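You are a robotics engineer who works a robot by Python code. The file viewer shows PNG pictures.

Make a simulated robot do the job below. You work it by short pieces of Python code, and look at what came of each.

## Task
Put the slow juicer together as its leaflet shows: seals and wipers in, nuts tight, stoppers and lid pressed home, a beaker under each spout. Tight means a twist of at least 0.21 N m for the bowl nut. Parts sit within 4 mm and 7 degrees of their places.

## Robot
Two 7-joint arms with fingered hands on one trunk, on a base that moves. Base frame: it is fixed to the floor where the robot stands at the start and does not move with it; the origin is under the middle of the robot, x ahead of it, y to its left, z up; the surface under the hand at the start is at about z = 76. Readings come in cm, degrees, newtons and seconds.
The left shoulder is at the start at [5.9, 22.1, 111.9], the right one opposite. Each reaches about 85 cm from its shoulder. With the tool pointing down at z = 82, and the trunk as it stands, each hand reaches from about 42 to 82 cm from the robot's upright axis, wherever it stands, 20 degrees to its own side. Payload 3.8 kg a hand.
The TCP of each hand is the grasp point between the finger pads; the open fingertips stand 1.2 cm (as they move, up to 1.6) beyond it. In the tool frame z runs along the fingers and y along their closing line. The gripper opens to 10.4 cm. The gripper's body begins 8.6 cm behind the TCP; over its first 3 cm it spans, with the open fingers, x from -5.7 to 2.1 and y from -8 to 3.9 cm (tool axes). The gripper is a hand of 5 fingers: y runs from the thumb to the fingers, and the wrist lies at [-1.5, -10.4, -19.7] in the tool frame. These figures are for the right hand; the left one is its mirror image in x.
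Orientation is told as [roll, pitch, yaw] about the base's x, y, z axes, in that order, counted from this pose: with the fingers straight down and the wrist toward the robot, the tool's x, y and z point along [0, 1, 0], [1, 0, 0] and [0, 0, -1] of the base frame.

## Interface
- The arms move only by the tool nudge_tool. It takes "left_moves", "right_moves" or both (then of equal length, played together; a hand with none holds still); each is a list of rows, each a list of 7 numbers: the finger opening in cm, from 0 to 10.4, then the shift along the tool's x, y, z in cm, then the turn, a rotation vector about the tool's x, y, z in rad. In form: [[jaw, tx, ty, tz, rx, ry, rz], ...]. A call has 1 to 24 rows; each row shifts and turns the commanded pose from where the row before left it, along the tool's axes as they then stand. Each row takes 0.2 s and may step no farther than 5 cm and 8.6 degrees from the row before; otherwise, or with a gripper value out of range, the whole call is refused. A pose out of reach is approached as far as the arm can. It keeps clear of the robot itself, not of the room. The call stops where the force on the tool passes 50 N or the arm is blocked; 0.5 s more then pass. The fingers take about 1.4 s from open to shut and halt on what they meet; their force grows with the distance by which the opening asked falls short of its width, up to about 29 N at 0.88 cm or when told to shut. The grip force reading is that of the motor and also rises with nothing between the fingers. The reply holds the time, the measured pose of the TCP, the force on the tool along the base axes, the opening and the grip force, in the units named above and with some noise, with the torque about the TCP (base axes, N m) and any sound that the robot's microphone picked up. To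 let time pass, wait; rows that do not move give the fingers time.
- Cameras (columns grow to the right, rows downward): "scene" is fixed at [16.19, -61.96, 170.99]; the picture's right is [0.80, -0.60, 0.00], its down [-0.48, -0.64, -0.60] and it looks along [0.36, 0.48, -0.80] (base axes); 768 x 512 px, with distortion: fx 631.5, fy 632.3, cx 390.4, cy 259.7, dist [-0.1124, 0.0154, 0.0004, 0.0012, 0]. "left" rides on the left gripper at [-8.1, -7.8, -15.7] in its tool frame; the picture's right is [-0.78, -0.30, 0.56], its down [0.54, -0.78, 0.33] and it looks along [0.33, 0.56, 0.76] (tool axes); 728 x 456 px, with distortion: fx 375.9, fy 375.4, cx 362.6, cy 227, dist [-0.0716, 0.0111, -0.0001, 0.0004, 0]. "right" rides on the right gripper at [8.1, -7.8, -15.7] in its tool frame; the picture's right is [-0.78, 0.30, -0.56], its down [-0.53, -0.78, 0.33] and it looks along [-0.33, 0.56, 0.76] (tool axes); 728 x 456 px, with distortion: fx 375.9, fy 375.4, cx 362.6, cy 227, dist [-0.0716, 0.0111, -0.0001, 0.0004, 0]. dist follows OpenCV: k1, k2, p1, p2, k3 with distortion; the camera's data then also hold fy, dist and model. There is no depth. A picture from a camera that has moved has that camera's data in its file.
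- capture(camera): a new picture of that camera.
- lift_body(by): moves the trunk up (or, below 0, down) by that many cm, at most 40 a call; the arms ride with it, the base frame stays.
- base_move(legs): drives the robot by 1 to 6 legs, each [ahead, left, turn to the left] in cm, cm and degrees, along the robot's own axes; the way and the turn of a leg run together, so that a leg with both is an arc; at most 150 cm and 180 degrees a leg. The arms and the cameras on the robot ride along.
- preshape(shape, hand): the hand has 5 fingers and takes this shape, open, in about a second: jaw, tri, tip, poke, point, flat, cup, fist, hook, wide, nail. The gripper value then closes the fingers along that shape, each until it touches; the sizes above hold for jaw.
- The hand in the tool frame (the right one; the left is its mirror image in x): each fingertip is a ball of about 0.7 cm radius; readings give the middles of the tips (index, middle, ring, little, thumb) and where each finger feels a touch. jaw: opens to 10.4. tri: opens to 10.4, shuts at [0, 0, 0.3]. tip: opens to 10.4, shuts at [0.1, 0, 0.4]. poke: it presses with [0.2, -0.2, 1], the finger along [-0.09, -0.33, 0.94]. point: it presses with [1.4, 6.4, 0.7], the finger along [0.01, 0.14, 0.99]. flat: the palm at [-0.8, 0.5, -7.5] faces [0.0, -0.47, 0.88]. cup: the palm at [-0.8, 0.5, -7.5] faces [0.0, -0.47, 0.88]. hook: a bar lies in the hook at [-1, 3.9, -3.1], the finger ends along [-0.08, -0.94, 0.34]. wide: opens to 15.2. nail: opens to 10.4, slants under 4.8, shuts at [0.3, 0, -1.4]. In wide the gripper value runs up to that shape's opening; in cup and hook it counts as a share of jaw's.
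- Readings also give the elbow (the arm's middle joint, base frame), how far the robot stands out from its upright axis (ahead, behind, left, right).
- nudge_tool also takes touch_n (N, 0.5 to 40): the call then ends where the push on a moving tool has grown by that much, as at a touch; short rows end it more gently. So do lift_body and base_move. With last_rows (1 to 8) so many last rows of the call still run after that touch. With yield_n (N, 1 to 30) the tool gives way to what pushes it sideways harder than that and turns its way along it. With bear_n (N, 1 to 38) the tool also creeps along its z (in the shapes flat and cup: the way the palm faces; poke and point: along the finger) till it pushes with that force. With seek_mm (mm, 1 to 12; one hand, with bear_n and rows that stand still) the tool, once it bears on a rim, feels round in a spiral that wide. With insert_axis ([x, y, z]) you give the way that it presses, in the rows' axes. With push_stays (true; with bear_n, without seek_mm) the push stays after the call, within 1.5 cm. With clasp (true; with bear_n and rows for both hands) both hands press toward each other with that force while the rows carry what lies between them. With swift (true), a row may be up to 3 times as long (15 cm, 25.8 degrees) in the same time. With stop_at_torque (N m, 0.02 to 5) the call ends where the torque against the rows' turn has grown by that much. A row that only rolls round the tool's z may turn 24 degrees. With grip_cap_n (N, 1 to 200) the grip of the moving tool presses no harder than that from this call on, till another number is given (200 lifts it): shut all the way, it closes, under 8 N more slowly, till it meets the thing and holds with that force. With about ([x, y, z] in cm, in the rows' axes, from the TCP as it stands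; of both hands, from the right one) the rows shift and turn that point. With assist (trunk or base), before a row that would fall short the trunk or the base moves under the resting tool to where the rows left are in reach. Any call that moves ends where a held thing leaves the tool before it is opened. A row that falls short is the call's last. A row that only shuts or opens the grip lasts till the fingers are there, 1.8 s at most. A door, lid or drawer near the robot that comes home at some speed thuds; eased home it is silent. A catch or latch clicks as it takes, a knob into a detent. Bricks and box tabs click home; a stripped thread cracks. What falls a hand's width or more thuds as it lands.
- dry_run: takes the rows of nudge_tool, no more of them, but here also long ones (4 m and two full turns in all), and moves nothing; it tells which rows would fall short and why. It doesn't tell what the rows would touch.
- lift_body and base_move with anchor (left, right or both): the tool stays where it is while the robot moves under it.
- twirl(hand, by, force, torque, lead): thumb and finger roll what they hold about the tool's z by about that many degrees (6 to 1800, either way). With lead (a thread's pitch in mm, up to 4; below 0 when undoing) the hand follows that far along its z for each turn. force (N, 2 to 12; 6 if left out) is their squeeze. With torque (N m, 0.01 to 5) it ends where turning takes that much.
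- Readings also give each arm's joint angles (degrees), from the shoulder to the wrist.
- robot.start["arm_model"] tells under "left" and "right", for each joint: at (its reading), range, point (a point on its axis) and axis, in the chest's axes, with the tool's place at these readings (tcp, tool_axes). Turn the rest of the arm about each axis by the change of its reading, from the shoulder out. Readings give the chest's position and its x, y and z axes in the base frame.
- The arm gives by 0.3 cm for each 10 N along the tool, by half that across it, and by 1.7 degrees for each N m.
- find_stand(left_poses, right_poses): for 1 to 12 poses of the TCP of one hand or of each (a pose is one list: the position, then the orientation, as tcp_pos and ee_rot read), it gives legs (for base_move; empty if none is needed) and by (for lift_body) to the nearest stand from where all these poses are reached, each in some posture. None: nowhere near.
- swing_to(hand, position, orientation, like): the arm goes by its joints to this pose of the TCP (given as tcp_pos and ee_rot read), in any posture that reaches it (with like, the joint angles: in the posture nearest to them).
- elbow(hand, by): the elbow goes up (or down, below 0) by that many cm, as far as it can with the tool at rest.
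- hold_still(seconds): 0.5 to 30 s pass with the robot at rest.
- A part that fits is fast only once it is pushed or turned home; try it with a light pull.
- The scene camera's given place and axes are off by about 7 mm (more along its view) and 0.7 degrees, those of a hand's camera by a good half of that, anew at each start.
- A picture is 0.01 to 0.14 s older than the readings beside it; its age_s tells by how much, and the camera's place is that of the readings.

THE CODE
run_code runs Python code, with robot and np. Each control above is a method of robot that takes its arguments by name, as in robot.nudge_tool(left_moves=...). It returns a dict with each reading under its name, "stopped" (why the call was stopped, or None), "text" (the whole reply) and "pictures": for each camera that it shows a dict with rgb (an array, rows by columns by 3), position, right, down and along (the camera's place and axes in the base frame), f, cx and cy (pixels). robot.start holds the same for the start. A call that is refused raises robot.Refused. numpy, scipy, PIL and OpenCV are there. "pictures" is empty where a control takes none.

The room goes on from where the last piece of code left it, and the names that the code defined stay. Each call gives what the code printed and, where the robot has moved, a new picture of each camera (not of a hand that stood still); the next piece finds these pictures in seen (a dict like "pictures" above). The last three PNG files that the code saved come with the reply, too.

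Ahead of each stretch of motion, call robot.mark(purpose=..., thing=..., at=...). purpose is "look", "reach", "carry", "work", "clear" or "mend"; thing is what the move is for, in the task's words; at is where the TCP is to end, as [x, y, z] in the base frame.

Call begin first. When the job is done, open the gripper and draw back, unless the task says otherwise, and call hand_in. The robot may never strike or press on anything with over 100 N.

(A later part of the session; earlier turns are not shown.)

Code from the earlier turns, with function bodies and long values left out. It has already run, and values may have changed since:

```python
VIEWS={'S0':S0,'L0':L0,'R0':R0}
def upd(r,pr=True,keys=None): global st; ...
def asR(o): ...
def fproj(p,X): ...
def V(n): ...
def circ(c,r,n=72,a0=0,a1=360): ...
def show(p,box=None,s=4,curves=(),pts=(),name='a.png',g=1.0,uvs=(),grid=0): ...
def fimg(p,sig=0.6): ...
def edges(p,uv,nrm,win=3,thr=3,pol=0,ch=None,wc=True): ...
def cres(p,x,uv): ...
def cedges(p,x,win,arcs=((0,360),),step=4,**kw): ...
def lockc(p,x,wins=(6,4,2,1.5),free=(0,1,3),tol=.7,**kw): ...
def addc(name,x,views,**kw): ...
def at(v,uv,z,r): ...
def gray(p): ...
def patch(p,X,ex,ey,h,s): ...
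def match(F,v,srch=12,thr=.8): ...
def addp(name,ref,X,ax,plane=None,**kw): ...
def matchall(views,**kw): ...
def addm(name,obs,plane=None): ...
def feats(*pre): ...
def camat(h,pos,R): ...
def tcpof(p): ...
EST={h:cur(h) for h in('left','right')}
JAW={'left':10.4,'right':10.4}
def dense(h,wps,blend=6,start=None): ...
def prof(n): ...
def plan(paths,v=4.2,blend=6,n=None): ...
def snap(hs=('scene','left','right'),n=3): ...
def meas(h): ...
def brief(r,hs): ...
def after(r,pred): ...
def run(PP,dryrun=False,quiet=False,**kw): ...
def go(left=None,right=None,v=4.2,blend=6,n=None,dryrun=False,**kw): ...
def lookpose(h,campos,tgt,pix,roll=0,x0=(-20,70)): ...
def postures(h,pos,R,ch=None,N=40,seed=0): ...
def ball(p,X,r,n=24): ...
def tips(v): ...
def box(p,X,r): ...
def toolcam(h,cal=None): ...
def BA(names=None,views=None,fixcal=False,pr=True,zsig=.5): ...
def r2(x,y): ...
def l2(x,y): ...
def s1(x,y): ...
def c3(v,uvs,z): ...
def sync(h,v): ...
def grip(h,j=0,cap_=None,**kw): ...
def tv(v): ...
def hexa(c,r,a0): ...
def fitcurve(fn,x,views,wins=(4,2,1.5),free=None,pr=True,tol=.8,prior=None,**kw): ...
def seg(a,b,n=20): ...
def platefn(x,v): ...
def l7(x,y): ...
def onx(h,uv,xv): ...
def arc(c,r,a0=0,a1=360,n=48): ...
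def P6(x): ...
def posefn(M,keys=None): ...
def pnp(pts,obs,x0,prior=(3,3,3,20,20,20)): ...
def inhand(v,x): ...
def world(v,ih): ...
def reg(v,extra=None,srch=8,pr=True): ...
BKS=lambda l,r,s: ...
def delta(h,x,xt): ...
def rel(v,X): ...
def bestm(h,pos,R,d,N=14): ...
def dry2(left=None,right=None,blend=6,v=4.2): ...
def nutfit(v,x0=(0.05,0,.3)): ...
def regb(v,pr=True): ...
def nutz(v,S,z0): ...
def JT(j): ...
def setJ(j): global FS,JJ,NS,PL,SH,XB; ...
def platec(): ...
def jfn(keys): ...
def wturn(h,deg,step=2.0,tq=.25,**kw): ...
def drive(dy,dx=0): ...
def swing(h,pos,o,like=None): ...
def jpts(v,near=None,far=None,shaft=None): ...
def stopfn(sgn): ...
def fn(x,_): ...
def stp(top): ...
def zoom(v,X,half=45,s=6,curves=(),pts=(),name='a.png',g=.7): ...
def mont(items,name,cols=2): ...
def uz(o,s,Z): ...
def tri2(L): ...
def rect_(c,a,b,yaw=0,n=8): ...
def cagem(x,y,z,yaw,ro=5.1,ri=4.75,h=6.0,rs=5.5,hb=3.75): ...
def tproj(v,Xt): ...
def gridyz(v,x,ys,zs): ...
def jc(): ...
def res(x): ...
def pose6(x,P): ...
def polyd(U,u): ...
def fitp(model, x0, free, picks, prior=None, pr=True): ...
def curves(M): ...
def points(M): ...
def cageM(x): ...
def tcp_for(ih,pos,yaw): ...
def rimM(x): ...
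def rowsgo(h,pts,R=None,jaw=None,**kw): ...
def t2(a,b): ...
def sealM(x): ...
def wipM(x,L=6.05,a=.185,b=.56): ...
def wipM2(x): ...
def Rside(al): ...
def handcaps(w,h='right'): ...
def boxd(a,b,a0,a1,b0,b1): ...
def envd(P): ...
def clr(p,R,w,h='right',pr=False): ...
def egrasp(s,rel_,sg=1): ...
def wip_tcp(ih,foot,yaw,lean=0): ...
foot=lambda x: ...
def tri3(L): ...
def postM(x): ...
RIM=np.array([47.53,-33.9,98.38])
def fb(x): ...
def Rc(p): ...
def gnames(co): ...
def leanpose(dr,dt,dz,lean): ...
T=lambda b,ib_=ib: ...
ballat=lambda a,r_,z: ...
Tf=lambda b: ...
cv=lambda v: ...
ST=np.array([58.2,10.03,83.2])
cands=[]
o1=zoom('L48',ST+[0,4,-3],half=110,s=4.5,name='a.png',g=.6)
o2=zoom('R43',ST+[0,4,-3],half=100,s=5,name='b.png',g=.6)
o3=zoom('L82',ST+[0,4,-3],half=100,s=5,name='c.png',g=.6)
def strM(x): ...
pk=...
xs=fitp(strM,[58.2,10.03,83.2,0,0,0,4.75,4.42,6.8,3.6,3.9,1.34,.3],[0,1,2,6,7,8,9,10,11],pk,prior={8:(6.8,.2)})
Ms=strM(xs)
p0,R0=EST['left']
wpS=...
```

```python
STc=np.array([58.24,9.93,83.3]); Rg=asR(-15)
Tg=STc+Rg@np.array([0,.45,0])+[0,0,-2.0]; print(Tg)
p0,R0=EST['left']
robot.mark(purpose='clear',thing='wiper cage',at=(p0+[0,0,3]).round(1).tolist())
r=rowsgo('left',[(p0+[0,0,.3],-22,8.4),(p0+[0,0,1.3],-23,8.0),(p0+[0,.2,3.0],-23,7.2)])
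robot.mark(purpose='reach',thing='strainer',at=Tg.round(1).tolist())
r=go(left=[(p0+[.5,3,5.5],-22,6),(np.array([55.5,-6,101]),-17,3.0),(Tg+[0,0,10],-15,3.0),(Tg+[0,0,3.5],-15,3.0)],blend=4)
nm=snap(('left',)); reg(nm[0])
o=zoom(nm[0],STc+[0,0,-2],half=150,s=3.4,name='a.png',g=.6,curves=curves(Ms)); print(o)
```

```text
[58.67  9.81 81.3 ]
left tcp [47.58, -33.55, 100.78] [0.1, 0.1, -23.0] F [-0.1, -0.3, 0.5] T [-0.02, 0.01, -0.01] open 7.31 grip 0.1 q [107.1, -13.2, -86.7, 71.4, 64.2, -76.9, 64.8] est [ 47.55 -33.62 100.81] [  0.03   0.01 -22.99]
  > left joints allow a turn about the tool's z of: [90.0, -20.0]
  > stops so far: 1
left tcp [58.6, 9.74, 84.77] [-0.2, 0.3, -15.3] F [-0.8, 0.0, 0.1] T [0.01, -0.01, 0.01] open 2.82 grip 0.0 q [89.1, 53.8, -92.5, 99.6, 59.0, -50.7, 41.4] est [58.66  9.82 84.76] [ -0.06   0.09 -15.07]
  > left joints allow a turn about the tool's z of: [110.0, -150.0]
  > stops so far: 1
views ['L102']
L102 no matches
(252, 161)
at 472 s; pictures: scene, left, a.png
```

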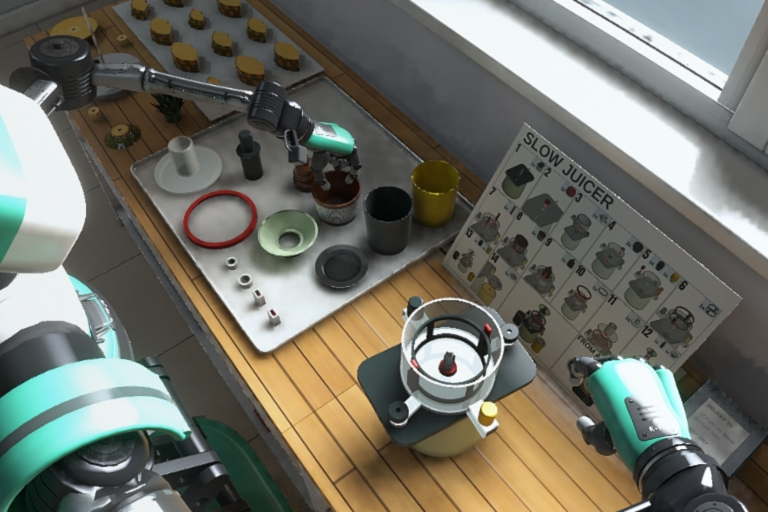

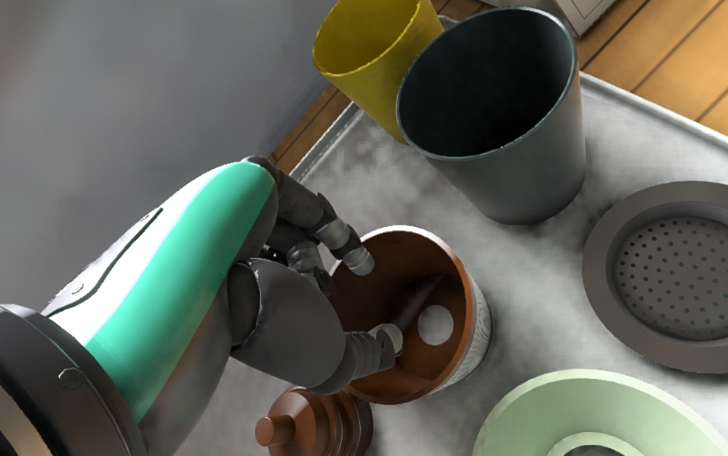

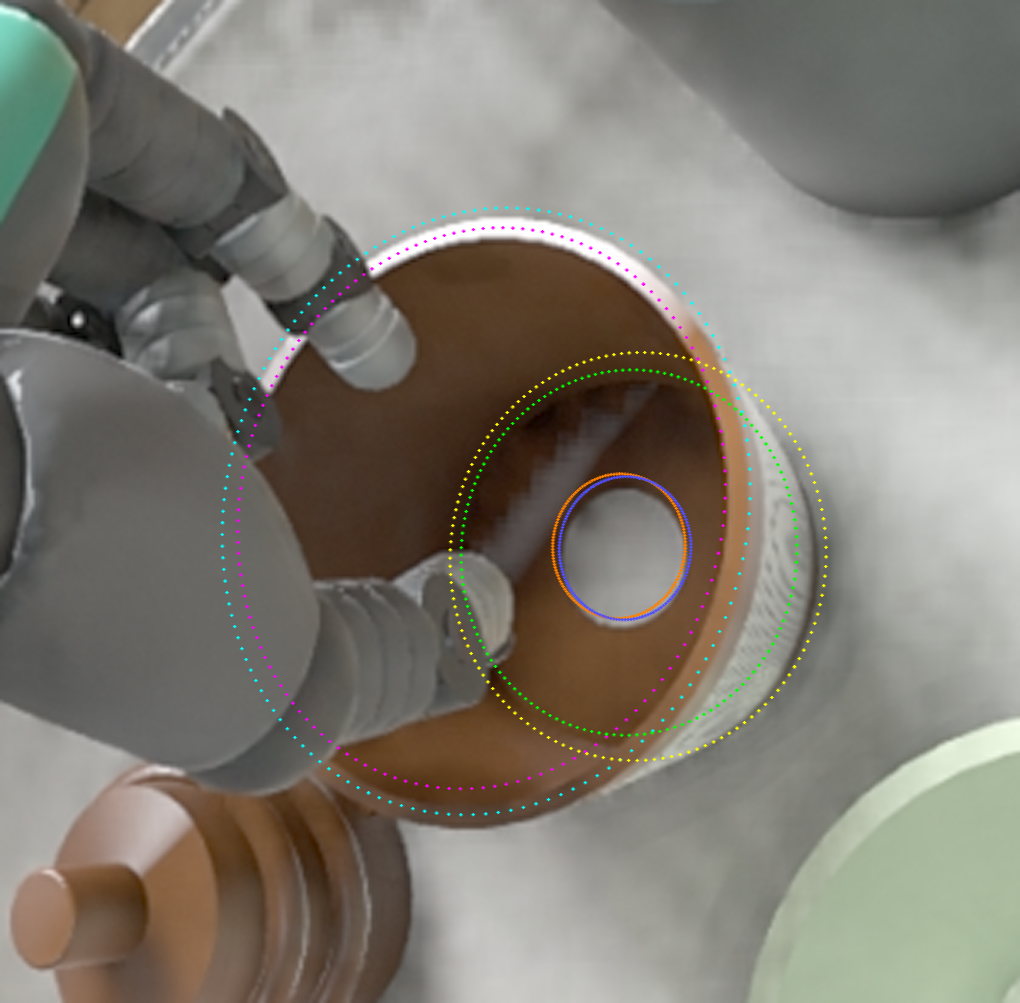

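```python
pkL=('L102',o,3.4,dict(to=[(505,217),(620,245),(700,330),(745,480),(735,600),(680,710),(590,795),(470,828),(370,808)],ti=[(500,240),(610,262),(690,345),(728,490),(715,600),(660,705),(570,778),(470,800),(370,778)],
   hole=[(622,628),(686,555)],holeb=[(625,489),(565,555)],bi=[(640,380),(560,402),(475,510)],bo=[(817,550),(805,470),(790,660)]))
xs2=fitp(strM,xs,[0,1,2,6,7,8,9,10,11],[pkL],prior={2:(83.3,.1),8:(6.8,.2)})
xs3=fitp(strM,xs,[0,1,2,6,7,8,9,10,11],pk+[pkL],prior={8:(6.8,.2)})
STc=rel('L102',xs2[:3]); Tg=STc+Rg@np.array([0,.45,0])+[0,0,-2.0]; print(STc,Tg)
r=rowsgo('left',[(Tg+[0,0,z],-15) for z in (2.6,1.5,.5,0)],touch_n=4)
if not r['stopped']:
    r=robot.nudge_tool(left_moves=[[10.4,0,0,0,0,0,0]]+[[10.4,0,0,0,0,0,0]]*2,grip_cap_n=200); JAW['left']=10.4; after(r,{'left':EST['left']}); brief(r,['left']); print(r['left_fingertips'])
```

```text
fit [58.12 10.02 83.29  0.    0.    0.    4.71  4.4   6.74  3.47  3.73  1.35  0.3 ] rms 0.82 max 2.52
fit [58.12  9.95 83.36  0.    0.    0.    4.68  4.37  6.71  3.46  3.73  1.35  0.3 ] rms 1.14 max 3.15
[58.14  9.91 83.38] [58.57  9.79 81.38]
left tcp [58.38, 9.79, 81.55] [-0.1, 0.2, -14.8] F [0.8, 0.0, 0.2] T [0.02, -0.02, 0.02] open 2.82 grip 0.1 q [86.7, 52.8, -94.8, 98.3, 55.1, -47.4, 44.6] est [58.51  9.79 81.4 ] [ -0.02   0.09 -14.91]
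  > left joints allow a turn about the tool's z of: [110.0, -150.0]
  > stops so far: 1
left tcp [58.43, 9.72, 81.64] [-0.1, -0.4, -14.9] F [0.8, -1.8, 3.6] T [-0.07, -0.28, 0.0] open 6.08 grip 0.1 q [86.7, 53.1, -94.7, 98.8, 54.2, -47.2, 45.1] est [58.47  9.75 81.47] [ -0.02  -0.08 -14.87]
  > left_mean force: [0.99, -0.52, 2.43]
  > left_touch: [[-0.24, 3.99, -0.88], -, -, -, [-0.54, -4.44, 0.54]]
  > right_mean force: [0.07, -0.03, 0.03]
  > left joints allow a turn about the tool's z of: [110.0, -150.0]
  > stops so far: 1
[[-0.12, 2.95, 0.61], [0.91, -0.39, -4.7], [2.53, -0.68, -5.46], [3.68, -0.86, -6.25], [-0.08, -3.67, 0.62]]
at 479 s; pictures: scene, left
```

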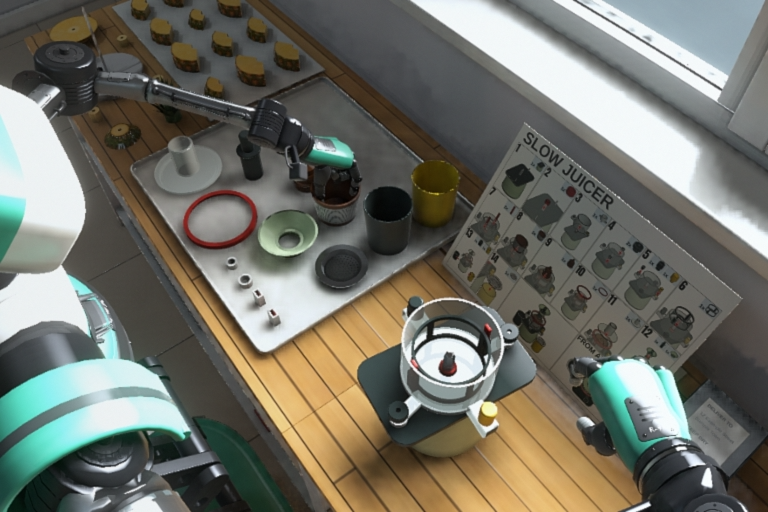

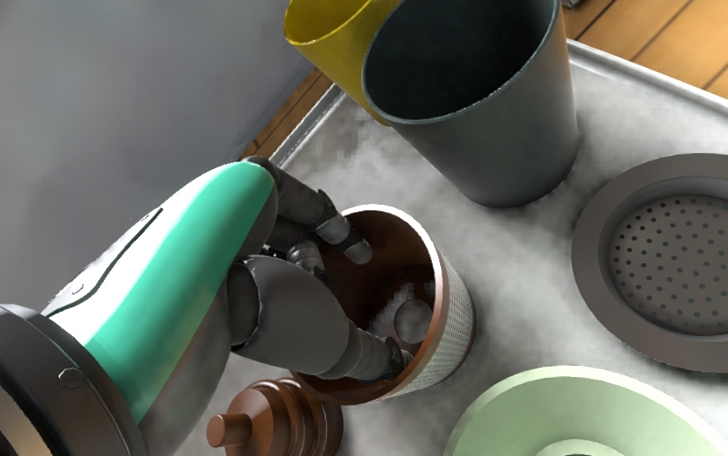

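```python
p0,R0=EST['left']
robot.mark(purpose='carry',thing='strainer',at=[48,-34,95.7])
r=rowsgo('left',[p0+[0,0,z] for z in (.3,.9,1.7,2.2)])
nm=snap(('scene','left'))
ihS=inhand('L102',xs2[:6]); p_,R_=tcpof(VIEWS[nm[1]])
xq=np.r_[p_+R_@np.array([-.1,-.4,-1.85]),0,0,0,xs2[6:]]
o=zoom(nm[1],xq[:3]+[0,0,-2],half=150,s=3.4,name='a.png',g=.6,curves=curves(strM(xq))); print(o)
oS=zoom(nm[0],xq[:3]+[0,0,-2],half=45,s=10,name='b.png',g=.6,curves=[strM(xq)[k] for k in('to','bo')]); print(oS)
```

```text
left tcp [58.34, 9.8, 83.68] [-0.1, 0.2, -14.9] F [0.7, -0.2, 0.8] T [0.02, 0.0, -0.02] open 9.55 grip 0.0 q [88.4, 53.7, -93.5, 99.9, 56.9, -49.8, 43.5] est [58.44  9.76 83.65] [ -0.02  -0.01 -14.83]
  > left joints allow a turn about the tool's z of: [120.0, -150.0]
  > stops so far: 1
views ['S103', 'L103']
(223, 151)
(290, 142)
at 480 s; pictures: scene, left, a.png, b.png
```

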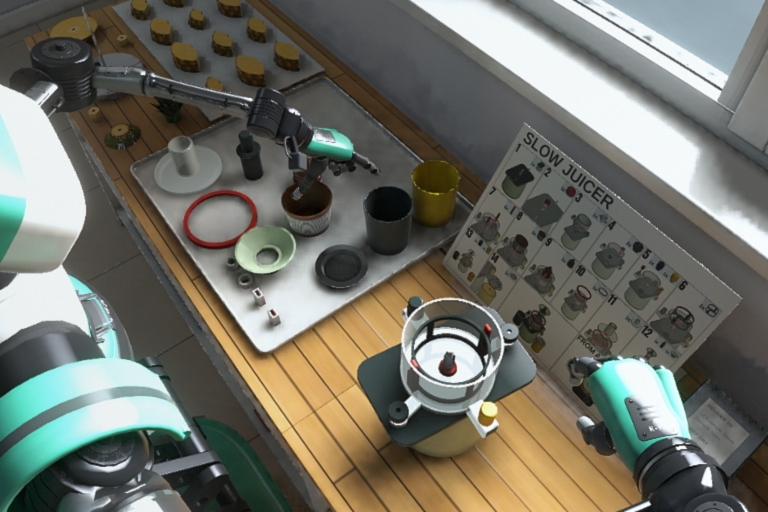

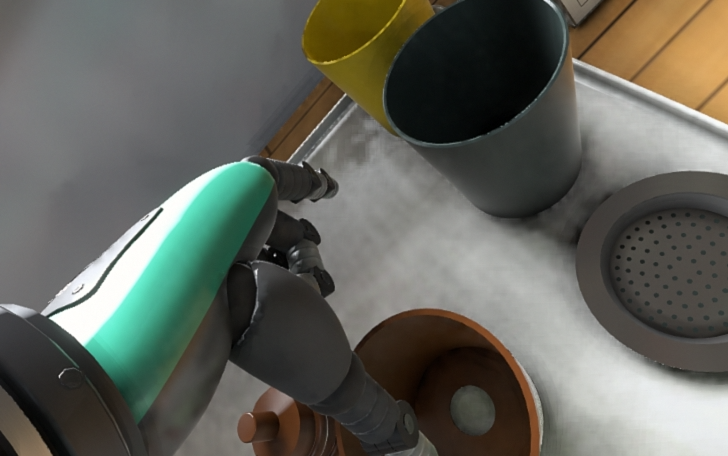

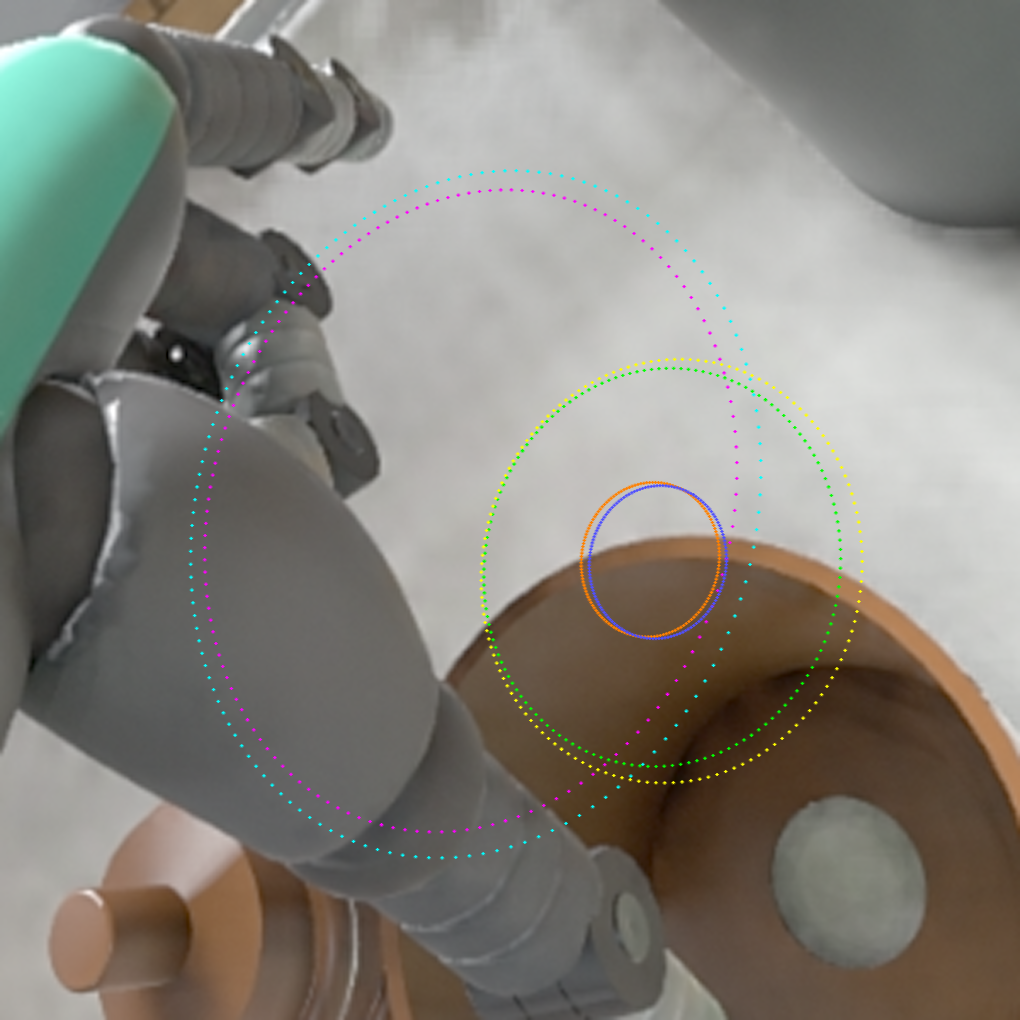

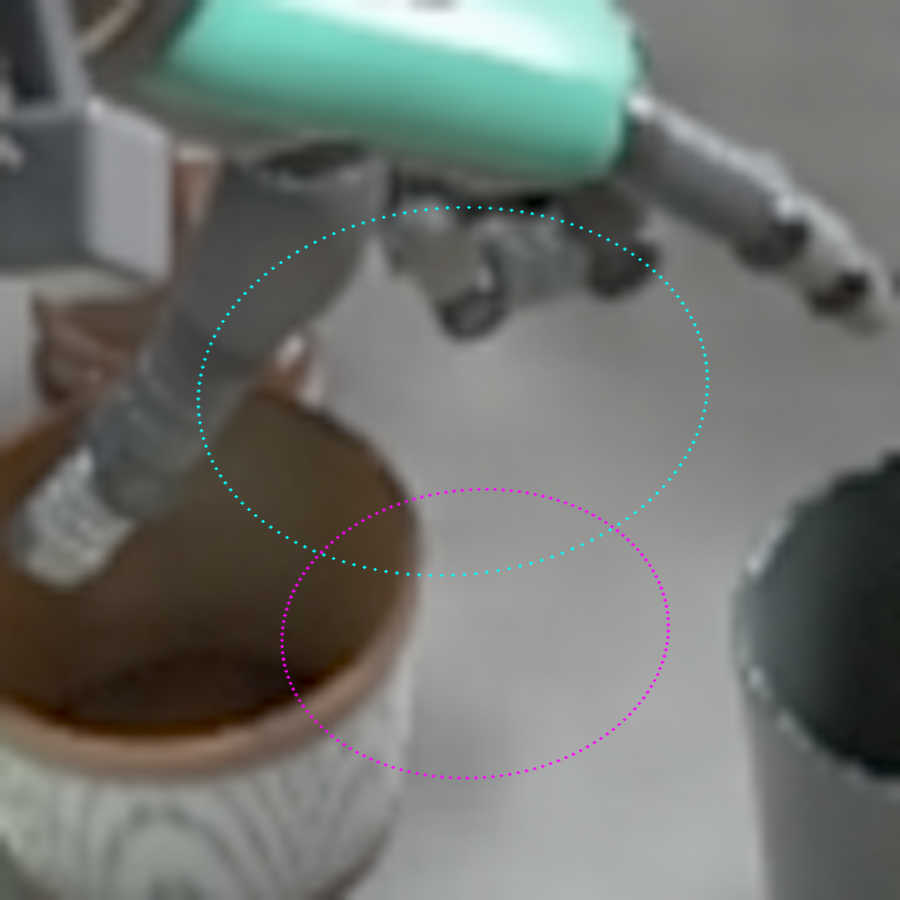

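```python
show(V('S103'),box=(190,140,370,340),s=5,name='a.png',g=.7)
show(V('S101'),box=(190,140,370,340),s=5,name='b.png',g=.7)
show(V('L103'),box=(220,280,600,456),s=3,name='c.png',g=.6)
print(r['text'])
```

```text
t: 480.3
left_tcp_pos: [58.34, 9.8, 83.68]
left_ee_rot: [-0.1, 0.2, -14.9]
left_wrist_force: [0.7, -0.2, 0.8]
left_ft_torque: [0.02, 0.0, -0.02]
left_opening: 9.55
left_finger_force: 0.0
left_shape: tip
left_fingertips: [[0.03, 8.19, -1.21], [0.91, -0.39, -4.7], [2.53, -0.68, -5.46], [3.68, -0.86, -6.25], [-0.1, -8.21, -1.1]]
left_joint angles: [88.4, 53.7, -93.5, 99.9, 56.9, -49.8, 43.5]
left_elbow: [24.73, 35.25, 109.72]
right_tcp_pos: [47.77, -51.92, 111.01]
right_ee_rot: [-0.2, -24.8, 60.8]
right_wrist_force: [0.4, 0.2, -0.4]
right_ft_torque: [0.01, 0.02, -0.01]
right_opening: 2.94
right_finger_force: 0.0
right_shape: tip
right_fingertips: [[-0.03, 2.23, 0.37], [-0.77, -0.24, -4.75], [-2.57, -0.74, -5.46], [-3.57, -0.96, -6.24], [-0.04, -2.28, 0.3]]
right_joint angles: [62.4, 82.8, -29.4, 76.0, 136.4, -85.9, -61.9]
right_elbow: [10.72, -59.38, 112.89]
left joints allow a turn about the tool's z of: [120.0, -150.0]
trunk travel left (down, up): [-21.6, 24.0]
robot x, y, heading: [-0.33, -8.54, -0.0]
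stands out: [67.4, 31.6, 50.7, 65.5]
chest position: [1.52, -8.49, 114.17]
chest axes: [[0.9882, 0.0004, -0.1532], [-0.0004, 1.0, 0.0], [0.1532, 0.0, 0.9882]]
stops so far: 1
at 480 s; pictures: a.png, b.png, c.png
```

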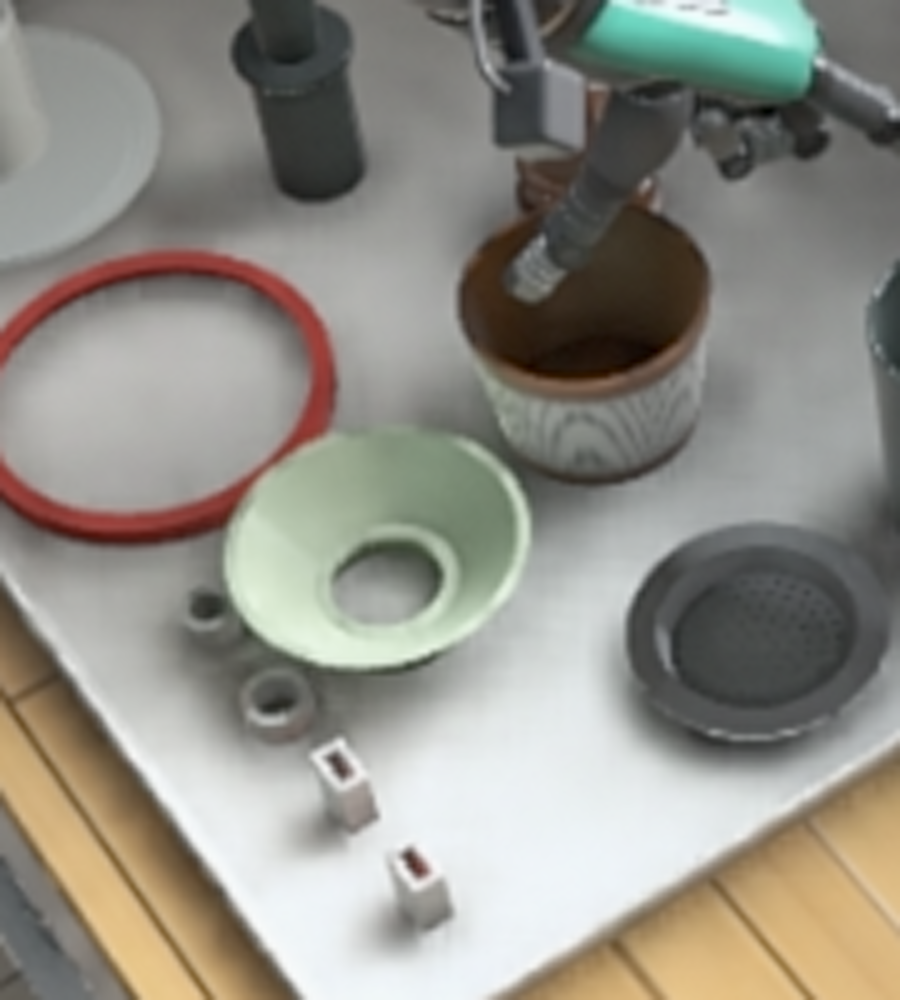

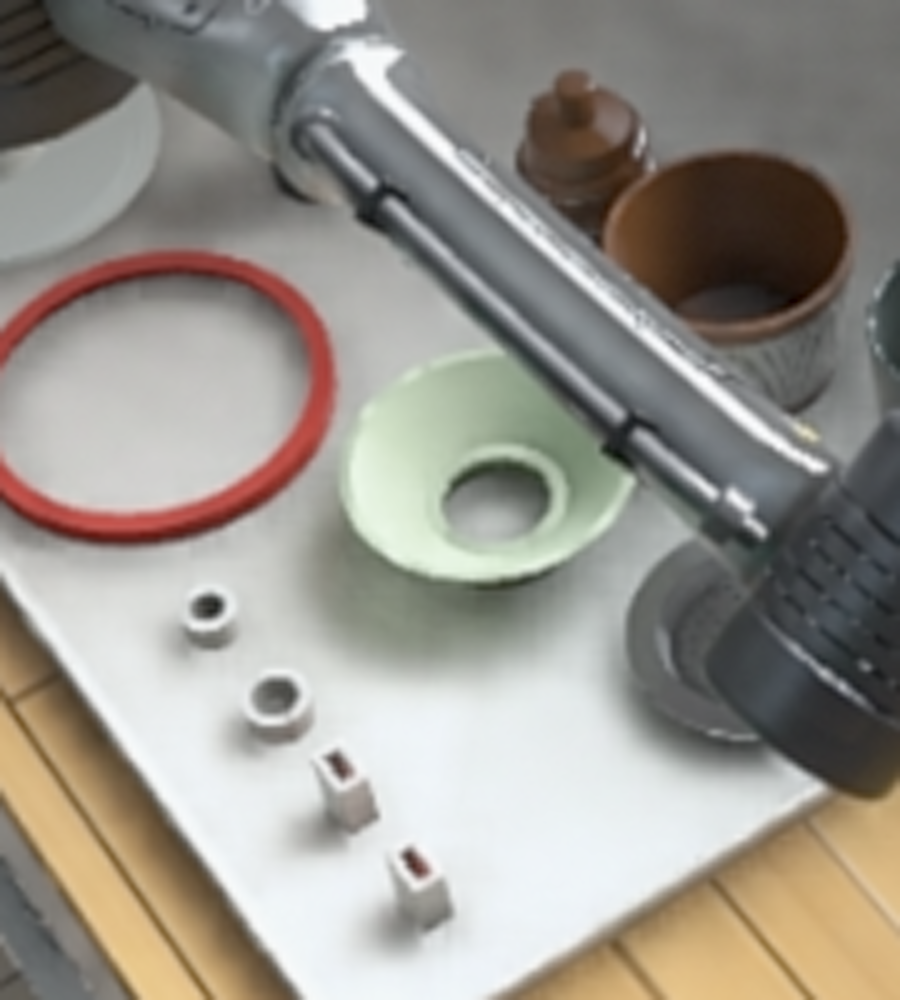

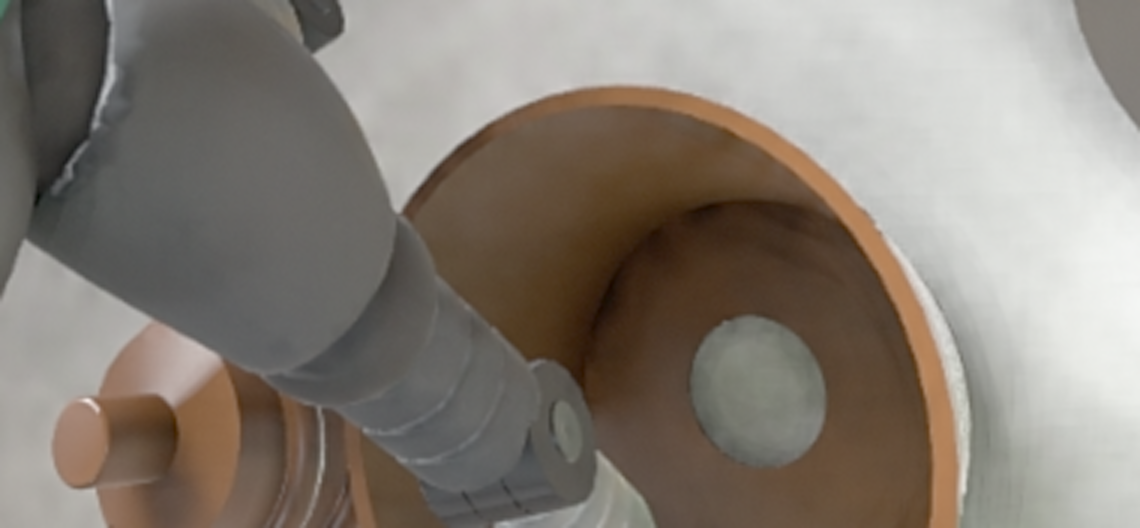

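```python
oA=(220,280)
pkA=('L103',oA,3,dict(to=[(405,210),(490,125),(620,86),(750,115),(865,210),(935,340),(958,480),(352,500)],ti=[(415,222),(500,135),(620,106),(740,135),(850,230),(915,350),(935,480),(368,500)],
   hole=[(765,467),(826,395),(691,385)],holeb=[(752,315)],bi=[(735,201),(640,245),(585,360)]))
pkB=('S103',(190,140),5,dict(to=[(458,298),(712,285),(590,397),(510,370),(680,355)],ti=[(590,380),(520,360),(670,345)],bo=[(600,480),(540,468),(675,455)]))
xs4=fitp(strM,np.r_[52,11.5,xs2[2:]],[0,1,2],[pkA],prior={2:(83.3,.1)})
xs5=fitp(strM,np.r_[52,11.5,xs2[2:]],[0,1,2],[pkA,pkB])
def hopM(x):
    ro,ri,h,r1,r2=x[6:11]; z=lambda k:np.array([0,0,k])
    M=dict(to=circ(z(0),ro,n=145),ti=circ(z(0),ri,n=145),ho=circ(z(-h),r1,n=145),hi=circ(z(-h),r2,n=145))
    return {k:pose6(x,m) for k,m in M.items()}
xh=fitp(hopM,[40,8,80.34,0,0,0,5.52,5.2,3,2.5,2],[0,1,8,9,10],[('S103',(190,140),5,dict(to=[(224,565),(260,475),(390,427),(490,455),(531,530),(490,610),(370,668),(270,640)],ho=[(400,524),(458,580),(318,590)],hi=[(395,538),(333,585),(443,578)]))])
zoom('L103',xs4[:3],half=150,s=3,name='a.png',g=.6,curves=curves(strM(xs4)))
zoom('S103',xs4[:3]-[5,0,3],half=70,s=6,name='b.png',g=.6,curves=curves(strM(xs4))+curves(hopM(xh)))
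for yw in (-30,-41.5,-50):
    dry2(left=[(np.r_[xs4[:2],88],yw,10.4),(np.r_[xs4[:2],83],yw,10.4),(np.r_[xs4[:2],95],yw,10.4),(np.r_[RIM[:2]+[0,5],110],yw-8.5,10.4),(np.r_[RIM[:2],108],yw-8.5,10.4),(np.r_[RIM[:2],97.5],yw-8.5,10.4)],blend=1)
```

```text
fit [52.32 10.91 83.34  0.    0.    0.    4.71  4.4   6.74  3.47  3.73  1.35  0.3 ] rms 0.63 max 1.36
fit [52.31 10.9  83.36  0.    0.    0.    4.71  4.4   6.74  3.47  3.73  1.35  0.3 ] rms 0.76 max 2.03
fit [41.    7.69 80.34  0.    0.    0.    5.52  5.2   2.33  2.59  2.01] rms 0.37 max 0.88
22 ['every row is in reach']
24 ['every row is in reach']
25 ['every row is in reach']
at 480 s; pictures: scene, a.png, b.png
```

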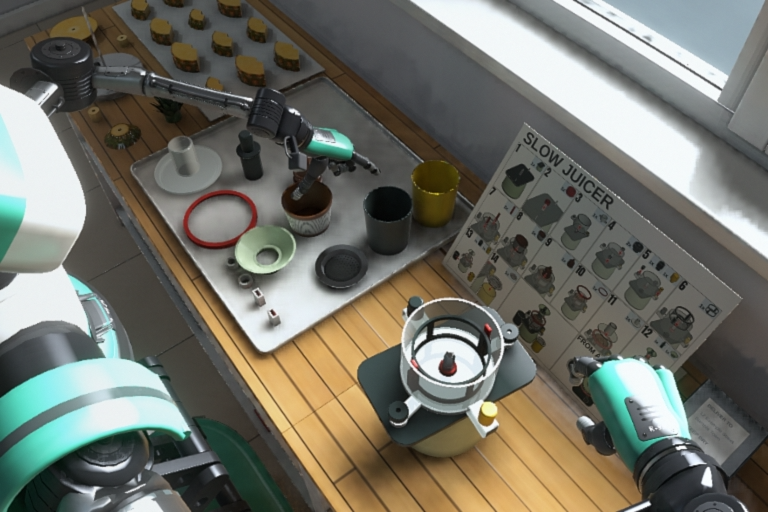

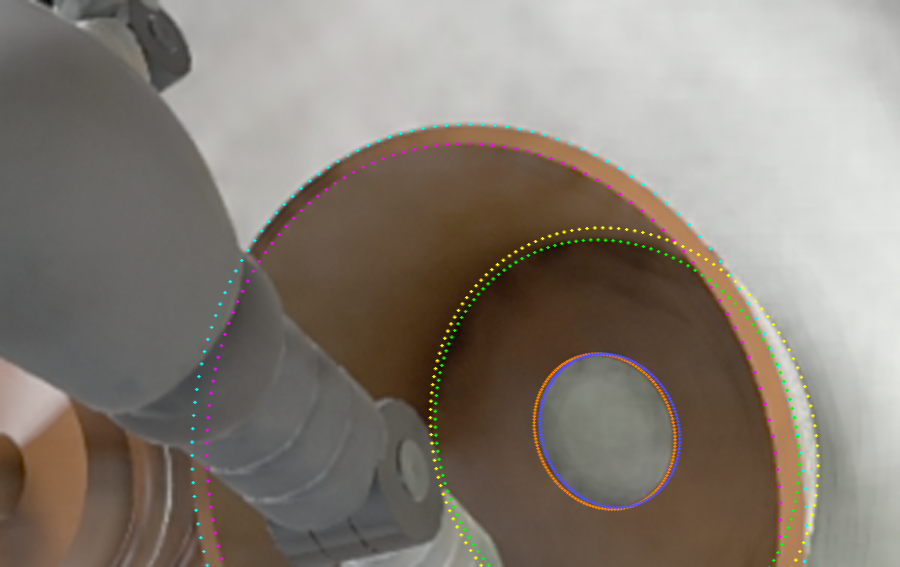

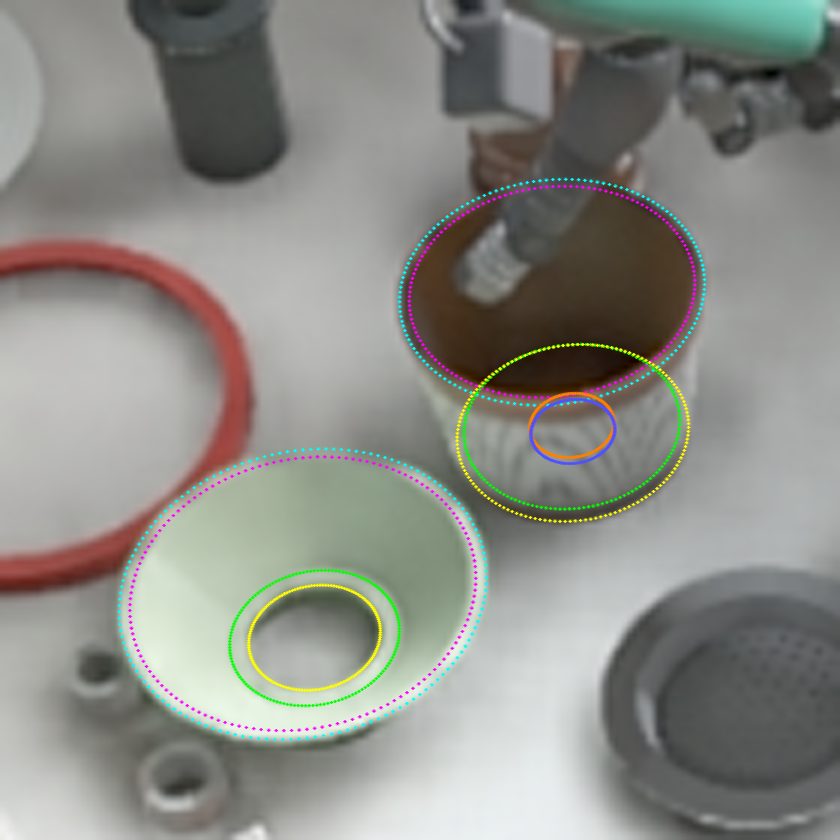

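```python
STc=rel('L103',xs4[:3]); Rg=asR(-41.5)
Tg=STc-Rg@np.array([.2,0,0]); Tg[2]=STc[2]-.25
robot.mark(purpose='mend',thing='strainer',at=Tg.round(1).tolist())
p0,R0=EST['left']
r=go(left=[(p0+[-1,0,2.5],-20,10.4),(Tg+[0,0,3],-41.5,10.4)],blend=2.5)
r=robot.preshape(shape='tri',hand='left'); upd(r,False); JAW['left']=10.4
print(r['left_fingertips'],r['left_opening'])
nm=snap(('scene','left'))
xq=np.r_[STc,0,0,0,xs2[6:]]
o=zoom(nm[1],STc+[0,0,-2],half=150,s=3.4,name='a.png',g=.6,curves=curves(strM(xq))); print(o)
```

```text
left tcp [52.15, 10.79, 86.11] [-0.1, 0.0, -41.6] F [0.2, -0.2, -0.1] T [-0.03, 0.0, -0.02] open 9.29 grip 0.1 q [90.0, 65.1, -93.0, 108.2, 81.4, -44.1, 2.9] est [52.2  10.76 86.14] [ -0.03   0.03 -41.53]
  > left joints allow a turn about the tool's z of: [170.0, -160.0]
  > stops so far: 1
[[-0.81, 5.74, 0.35], [0.89, 5.35, 0.43], [2.53, -0.68, -5.46], [3.68, -0.86, -6.25], [-0.07, -6.05, 0.1]] 9.36
views ['S104', 'L104']
(257, 163)
at 484 s; pictures: scene, left, a.png
```

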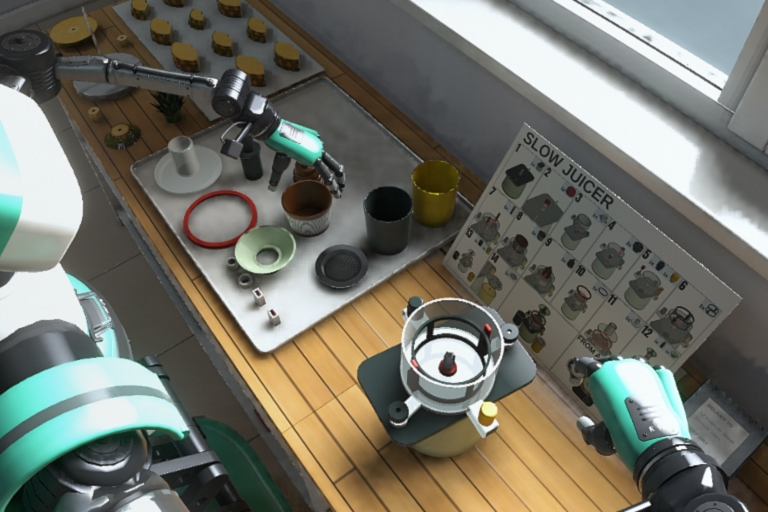

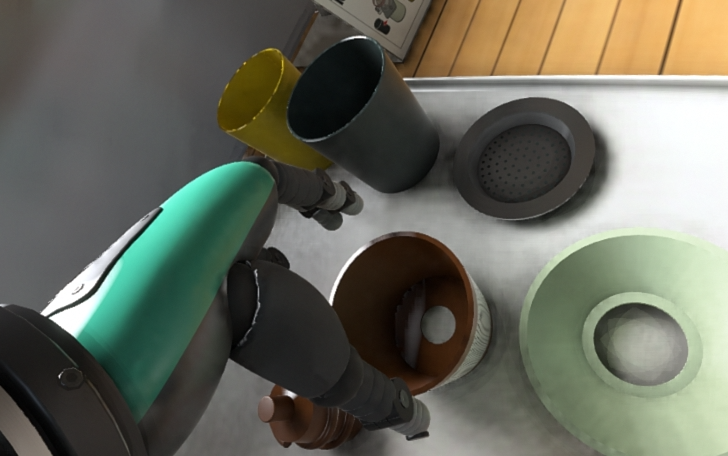

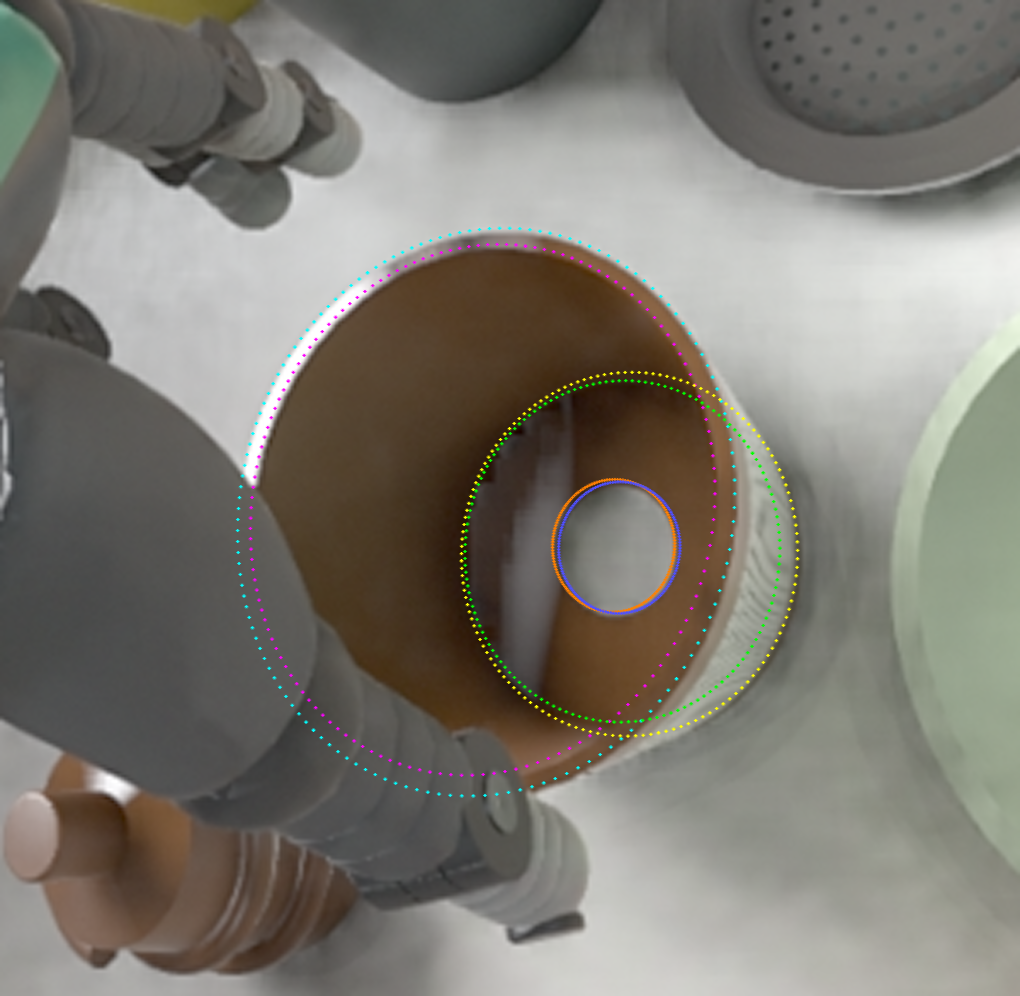

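```python
rr=robot.capture(camera='left'); print({k:rr[k] for k in rr if k.startswith('left_')})
pkC=('L104',o,3.4,dict(to=[(244,470),(275,370),(350,280),(490,231),(600,255),(690,340),(736,470),(720,620),(660,715),(560,782)],ti=[(258,485),(290,375),(365,288),(490,248),(590,270),(675,350),(717,480),(700,615),(645,700),(540,765)],
   hole=[(615,615),(675,548)],holeb=[(615,484),(559,548)]))
xs6=fitp(strM,xq,[0,1,2],[pkC],prior={2:(83.33,.1)})
ih=inhand('L104',xs6[:6]); print(ih[0], tcpof(VIEWS['L104'])[0], EST['left'][0])
```

```text
{}
fit [52.23 10.99 83.53  0.    0.    0.    4.71  4.4   6.74  3.47  3.73  1.35  0.3 ] rms 0.97 max 1.88
[ 0.23 -0.2   2.6 ] [52.24 10.68 86.13] [52.2  10.76 86.14]
at 486 s; pictures: none, as the robot has not moved
```

```python
p0,R0=EST['left']
Tg=p0+R0@np.array([.25,.2,2.8+.3]); print(Tg)
robot.mark(purpose='reach',thing='strainer',at=Tg.round(1).tolist())
r=rowsgo('left',[Tg+[0,0,z] for z in (2.2,1.3,.7,.3,0)],touch_n=3)
print(r['left_fingertips'])
if not r['stopped']:
    r=grip('left',0,12)
```

```text
[52.52 10.82 83.04]
left tcp [52.45, 10.71, 83.09] [-0.1, 0.3, -41.6] F [-0.4, -0.7, 0.0] T [0.01, 0.0, 0.0] open 9.66 grip 0.0 q [86.7, 63.7, -94.0, 105.7, 79.4, -40.7, 2.5] est [52.51 10.8  83.05] [ -0.05   0.13 -41.51]
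  > left joints allow a turn about the tool's z of: [160.0, -160.0]
  > stops so far: 1
[[-0.79, 5.85, 0.29], [0.87, 5.95, 0.33], [2.53, -0.68, -5.46], [3.68, -0.86, -6.25], [-0.07, -6.05, 0.1]]
left tcp [52.45, 10.69, 83.1] [-0.1, 0.3, -41.6] F [0.1, -0.2, 0.7] T [-0.01, 0.0, 0.0] open 8.98 grip 8.5 q [86.8, 63.7, -94.0, 105.7, 79.3, -40.8, 2.6] est [52.5  10.78 83.06] [ -0.07   0.21 -41.5 ]
  > left_mean force: [0.03, -0.03, 0.06]
  > left_touch: [-, [0.82, 4.51, 0.25], -, -, [0.14, -4.83, -0.22]]
  > right_mean force: [-0.08, 0.07, 0.16]
  > left joints allow a turn about the tool's z of: [160.0, -160.0]
  > stops so far: 1
[[-0.82, 5.29, 0.42], [0.94, 5.1, 0.39], [2.53, -0.68, -5.46], [3.68, -0.86, -6.25], [0.03, -5.56, 0.25]]
at 489 s; pictures: scene, left
```

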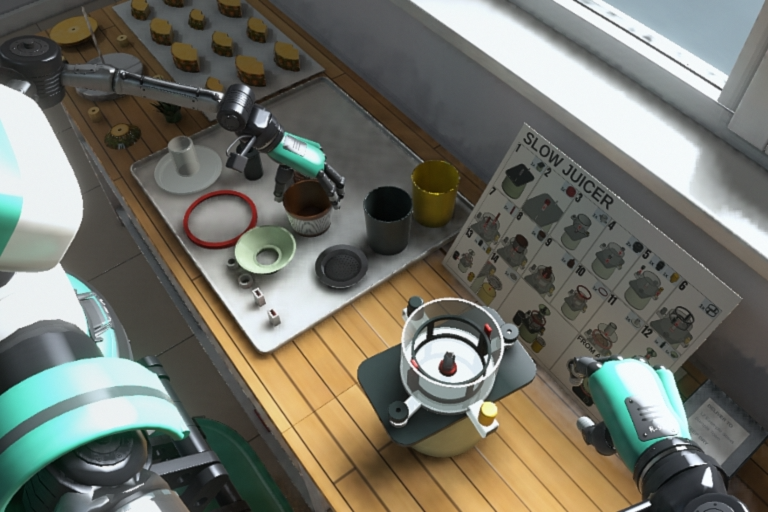

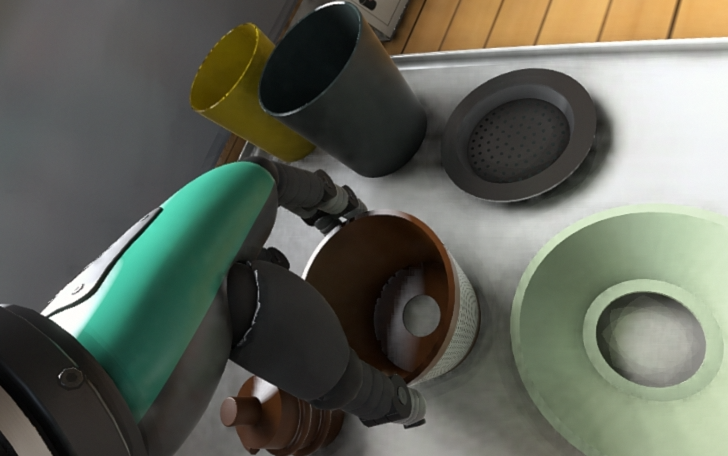

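```python
p0,R0=EST['left']
robot.mark(purpose='carry',thing='strainer',at=[47.6,-33.9,97.5])
r=rowsgo('left',[p0+[0,0,z] for z in (.3,.9,1.7,2.3)])
print(r['left_fingertips'])
nm=snap(('scene','left'))
p_,R_=tcpof(VIEWS[nm[1]])
xq=np.r_[p_+R_@np.array([.05,-.2,-.3]),0,0,0,xs2[6:]]
o=zoom(nm[1],xq[:3]+[0,0,-2],half=130,s=4,name='a.png',g=.55,curves=curves(strM(xq))); print(o)
oS=zoom(nm[0],xq[:3]+[0,0,-2],half=45,s=10,name='b.png',g=.6,curves=[strM(xq)[k] for k in('to','bo')]); print(oS)
```

```text
left tcp [52.51, 10.66, 85.38] [-0.1, 0.3, -41.6] F [0.6, 1.2, -3.3] T [0.01, -0.02, 0.0] open 8.83 grip 12.2 q [88.4, 64.4, -92.3, 106.9, 81.0, -43.6, 2.5] est [52.53 10.73 85.32] [ -0.09   0.23 -41.49]
  > left_touch: [[-0.81, 4.53, -0.16], [0.74, 4.62, 0.29], -, -, [0.07, -4.7, -0.2]]
  > left joints allow a turn about the tool's z of: [170.0, -160.0]
  > stops so far: 1
[[-0.92, 5.12, 0.43], [0.94, 5.1, 0.39], [2.41, -0.56, -6.42], [3.61, -0.78, -6.9], [0.0, -5.2, 0.33]]
views ['S105', 'L105']
(255, 174)
(262, 152)
at 490 s; pictures: scene, left, a.png, b.png
```

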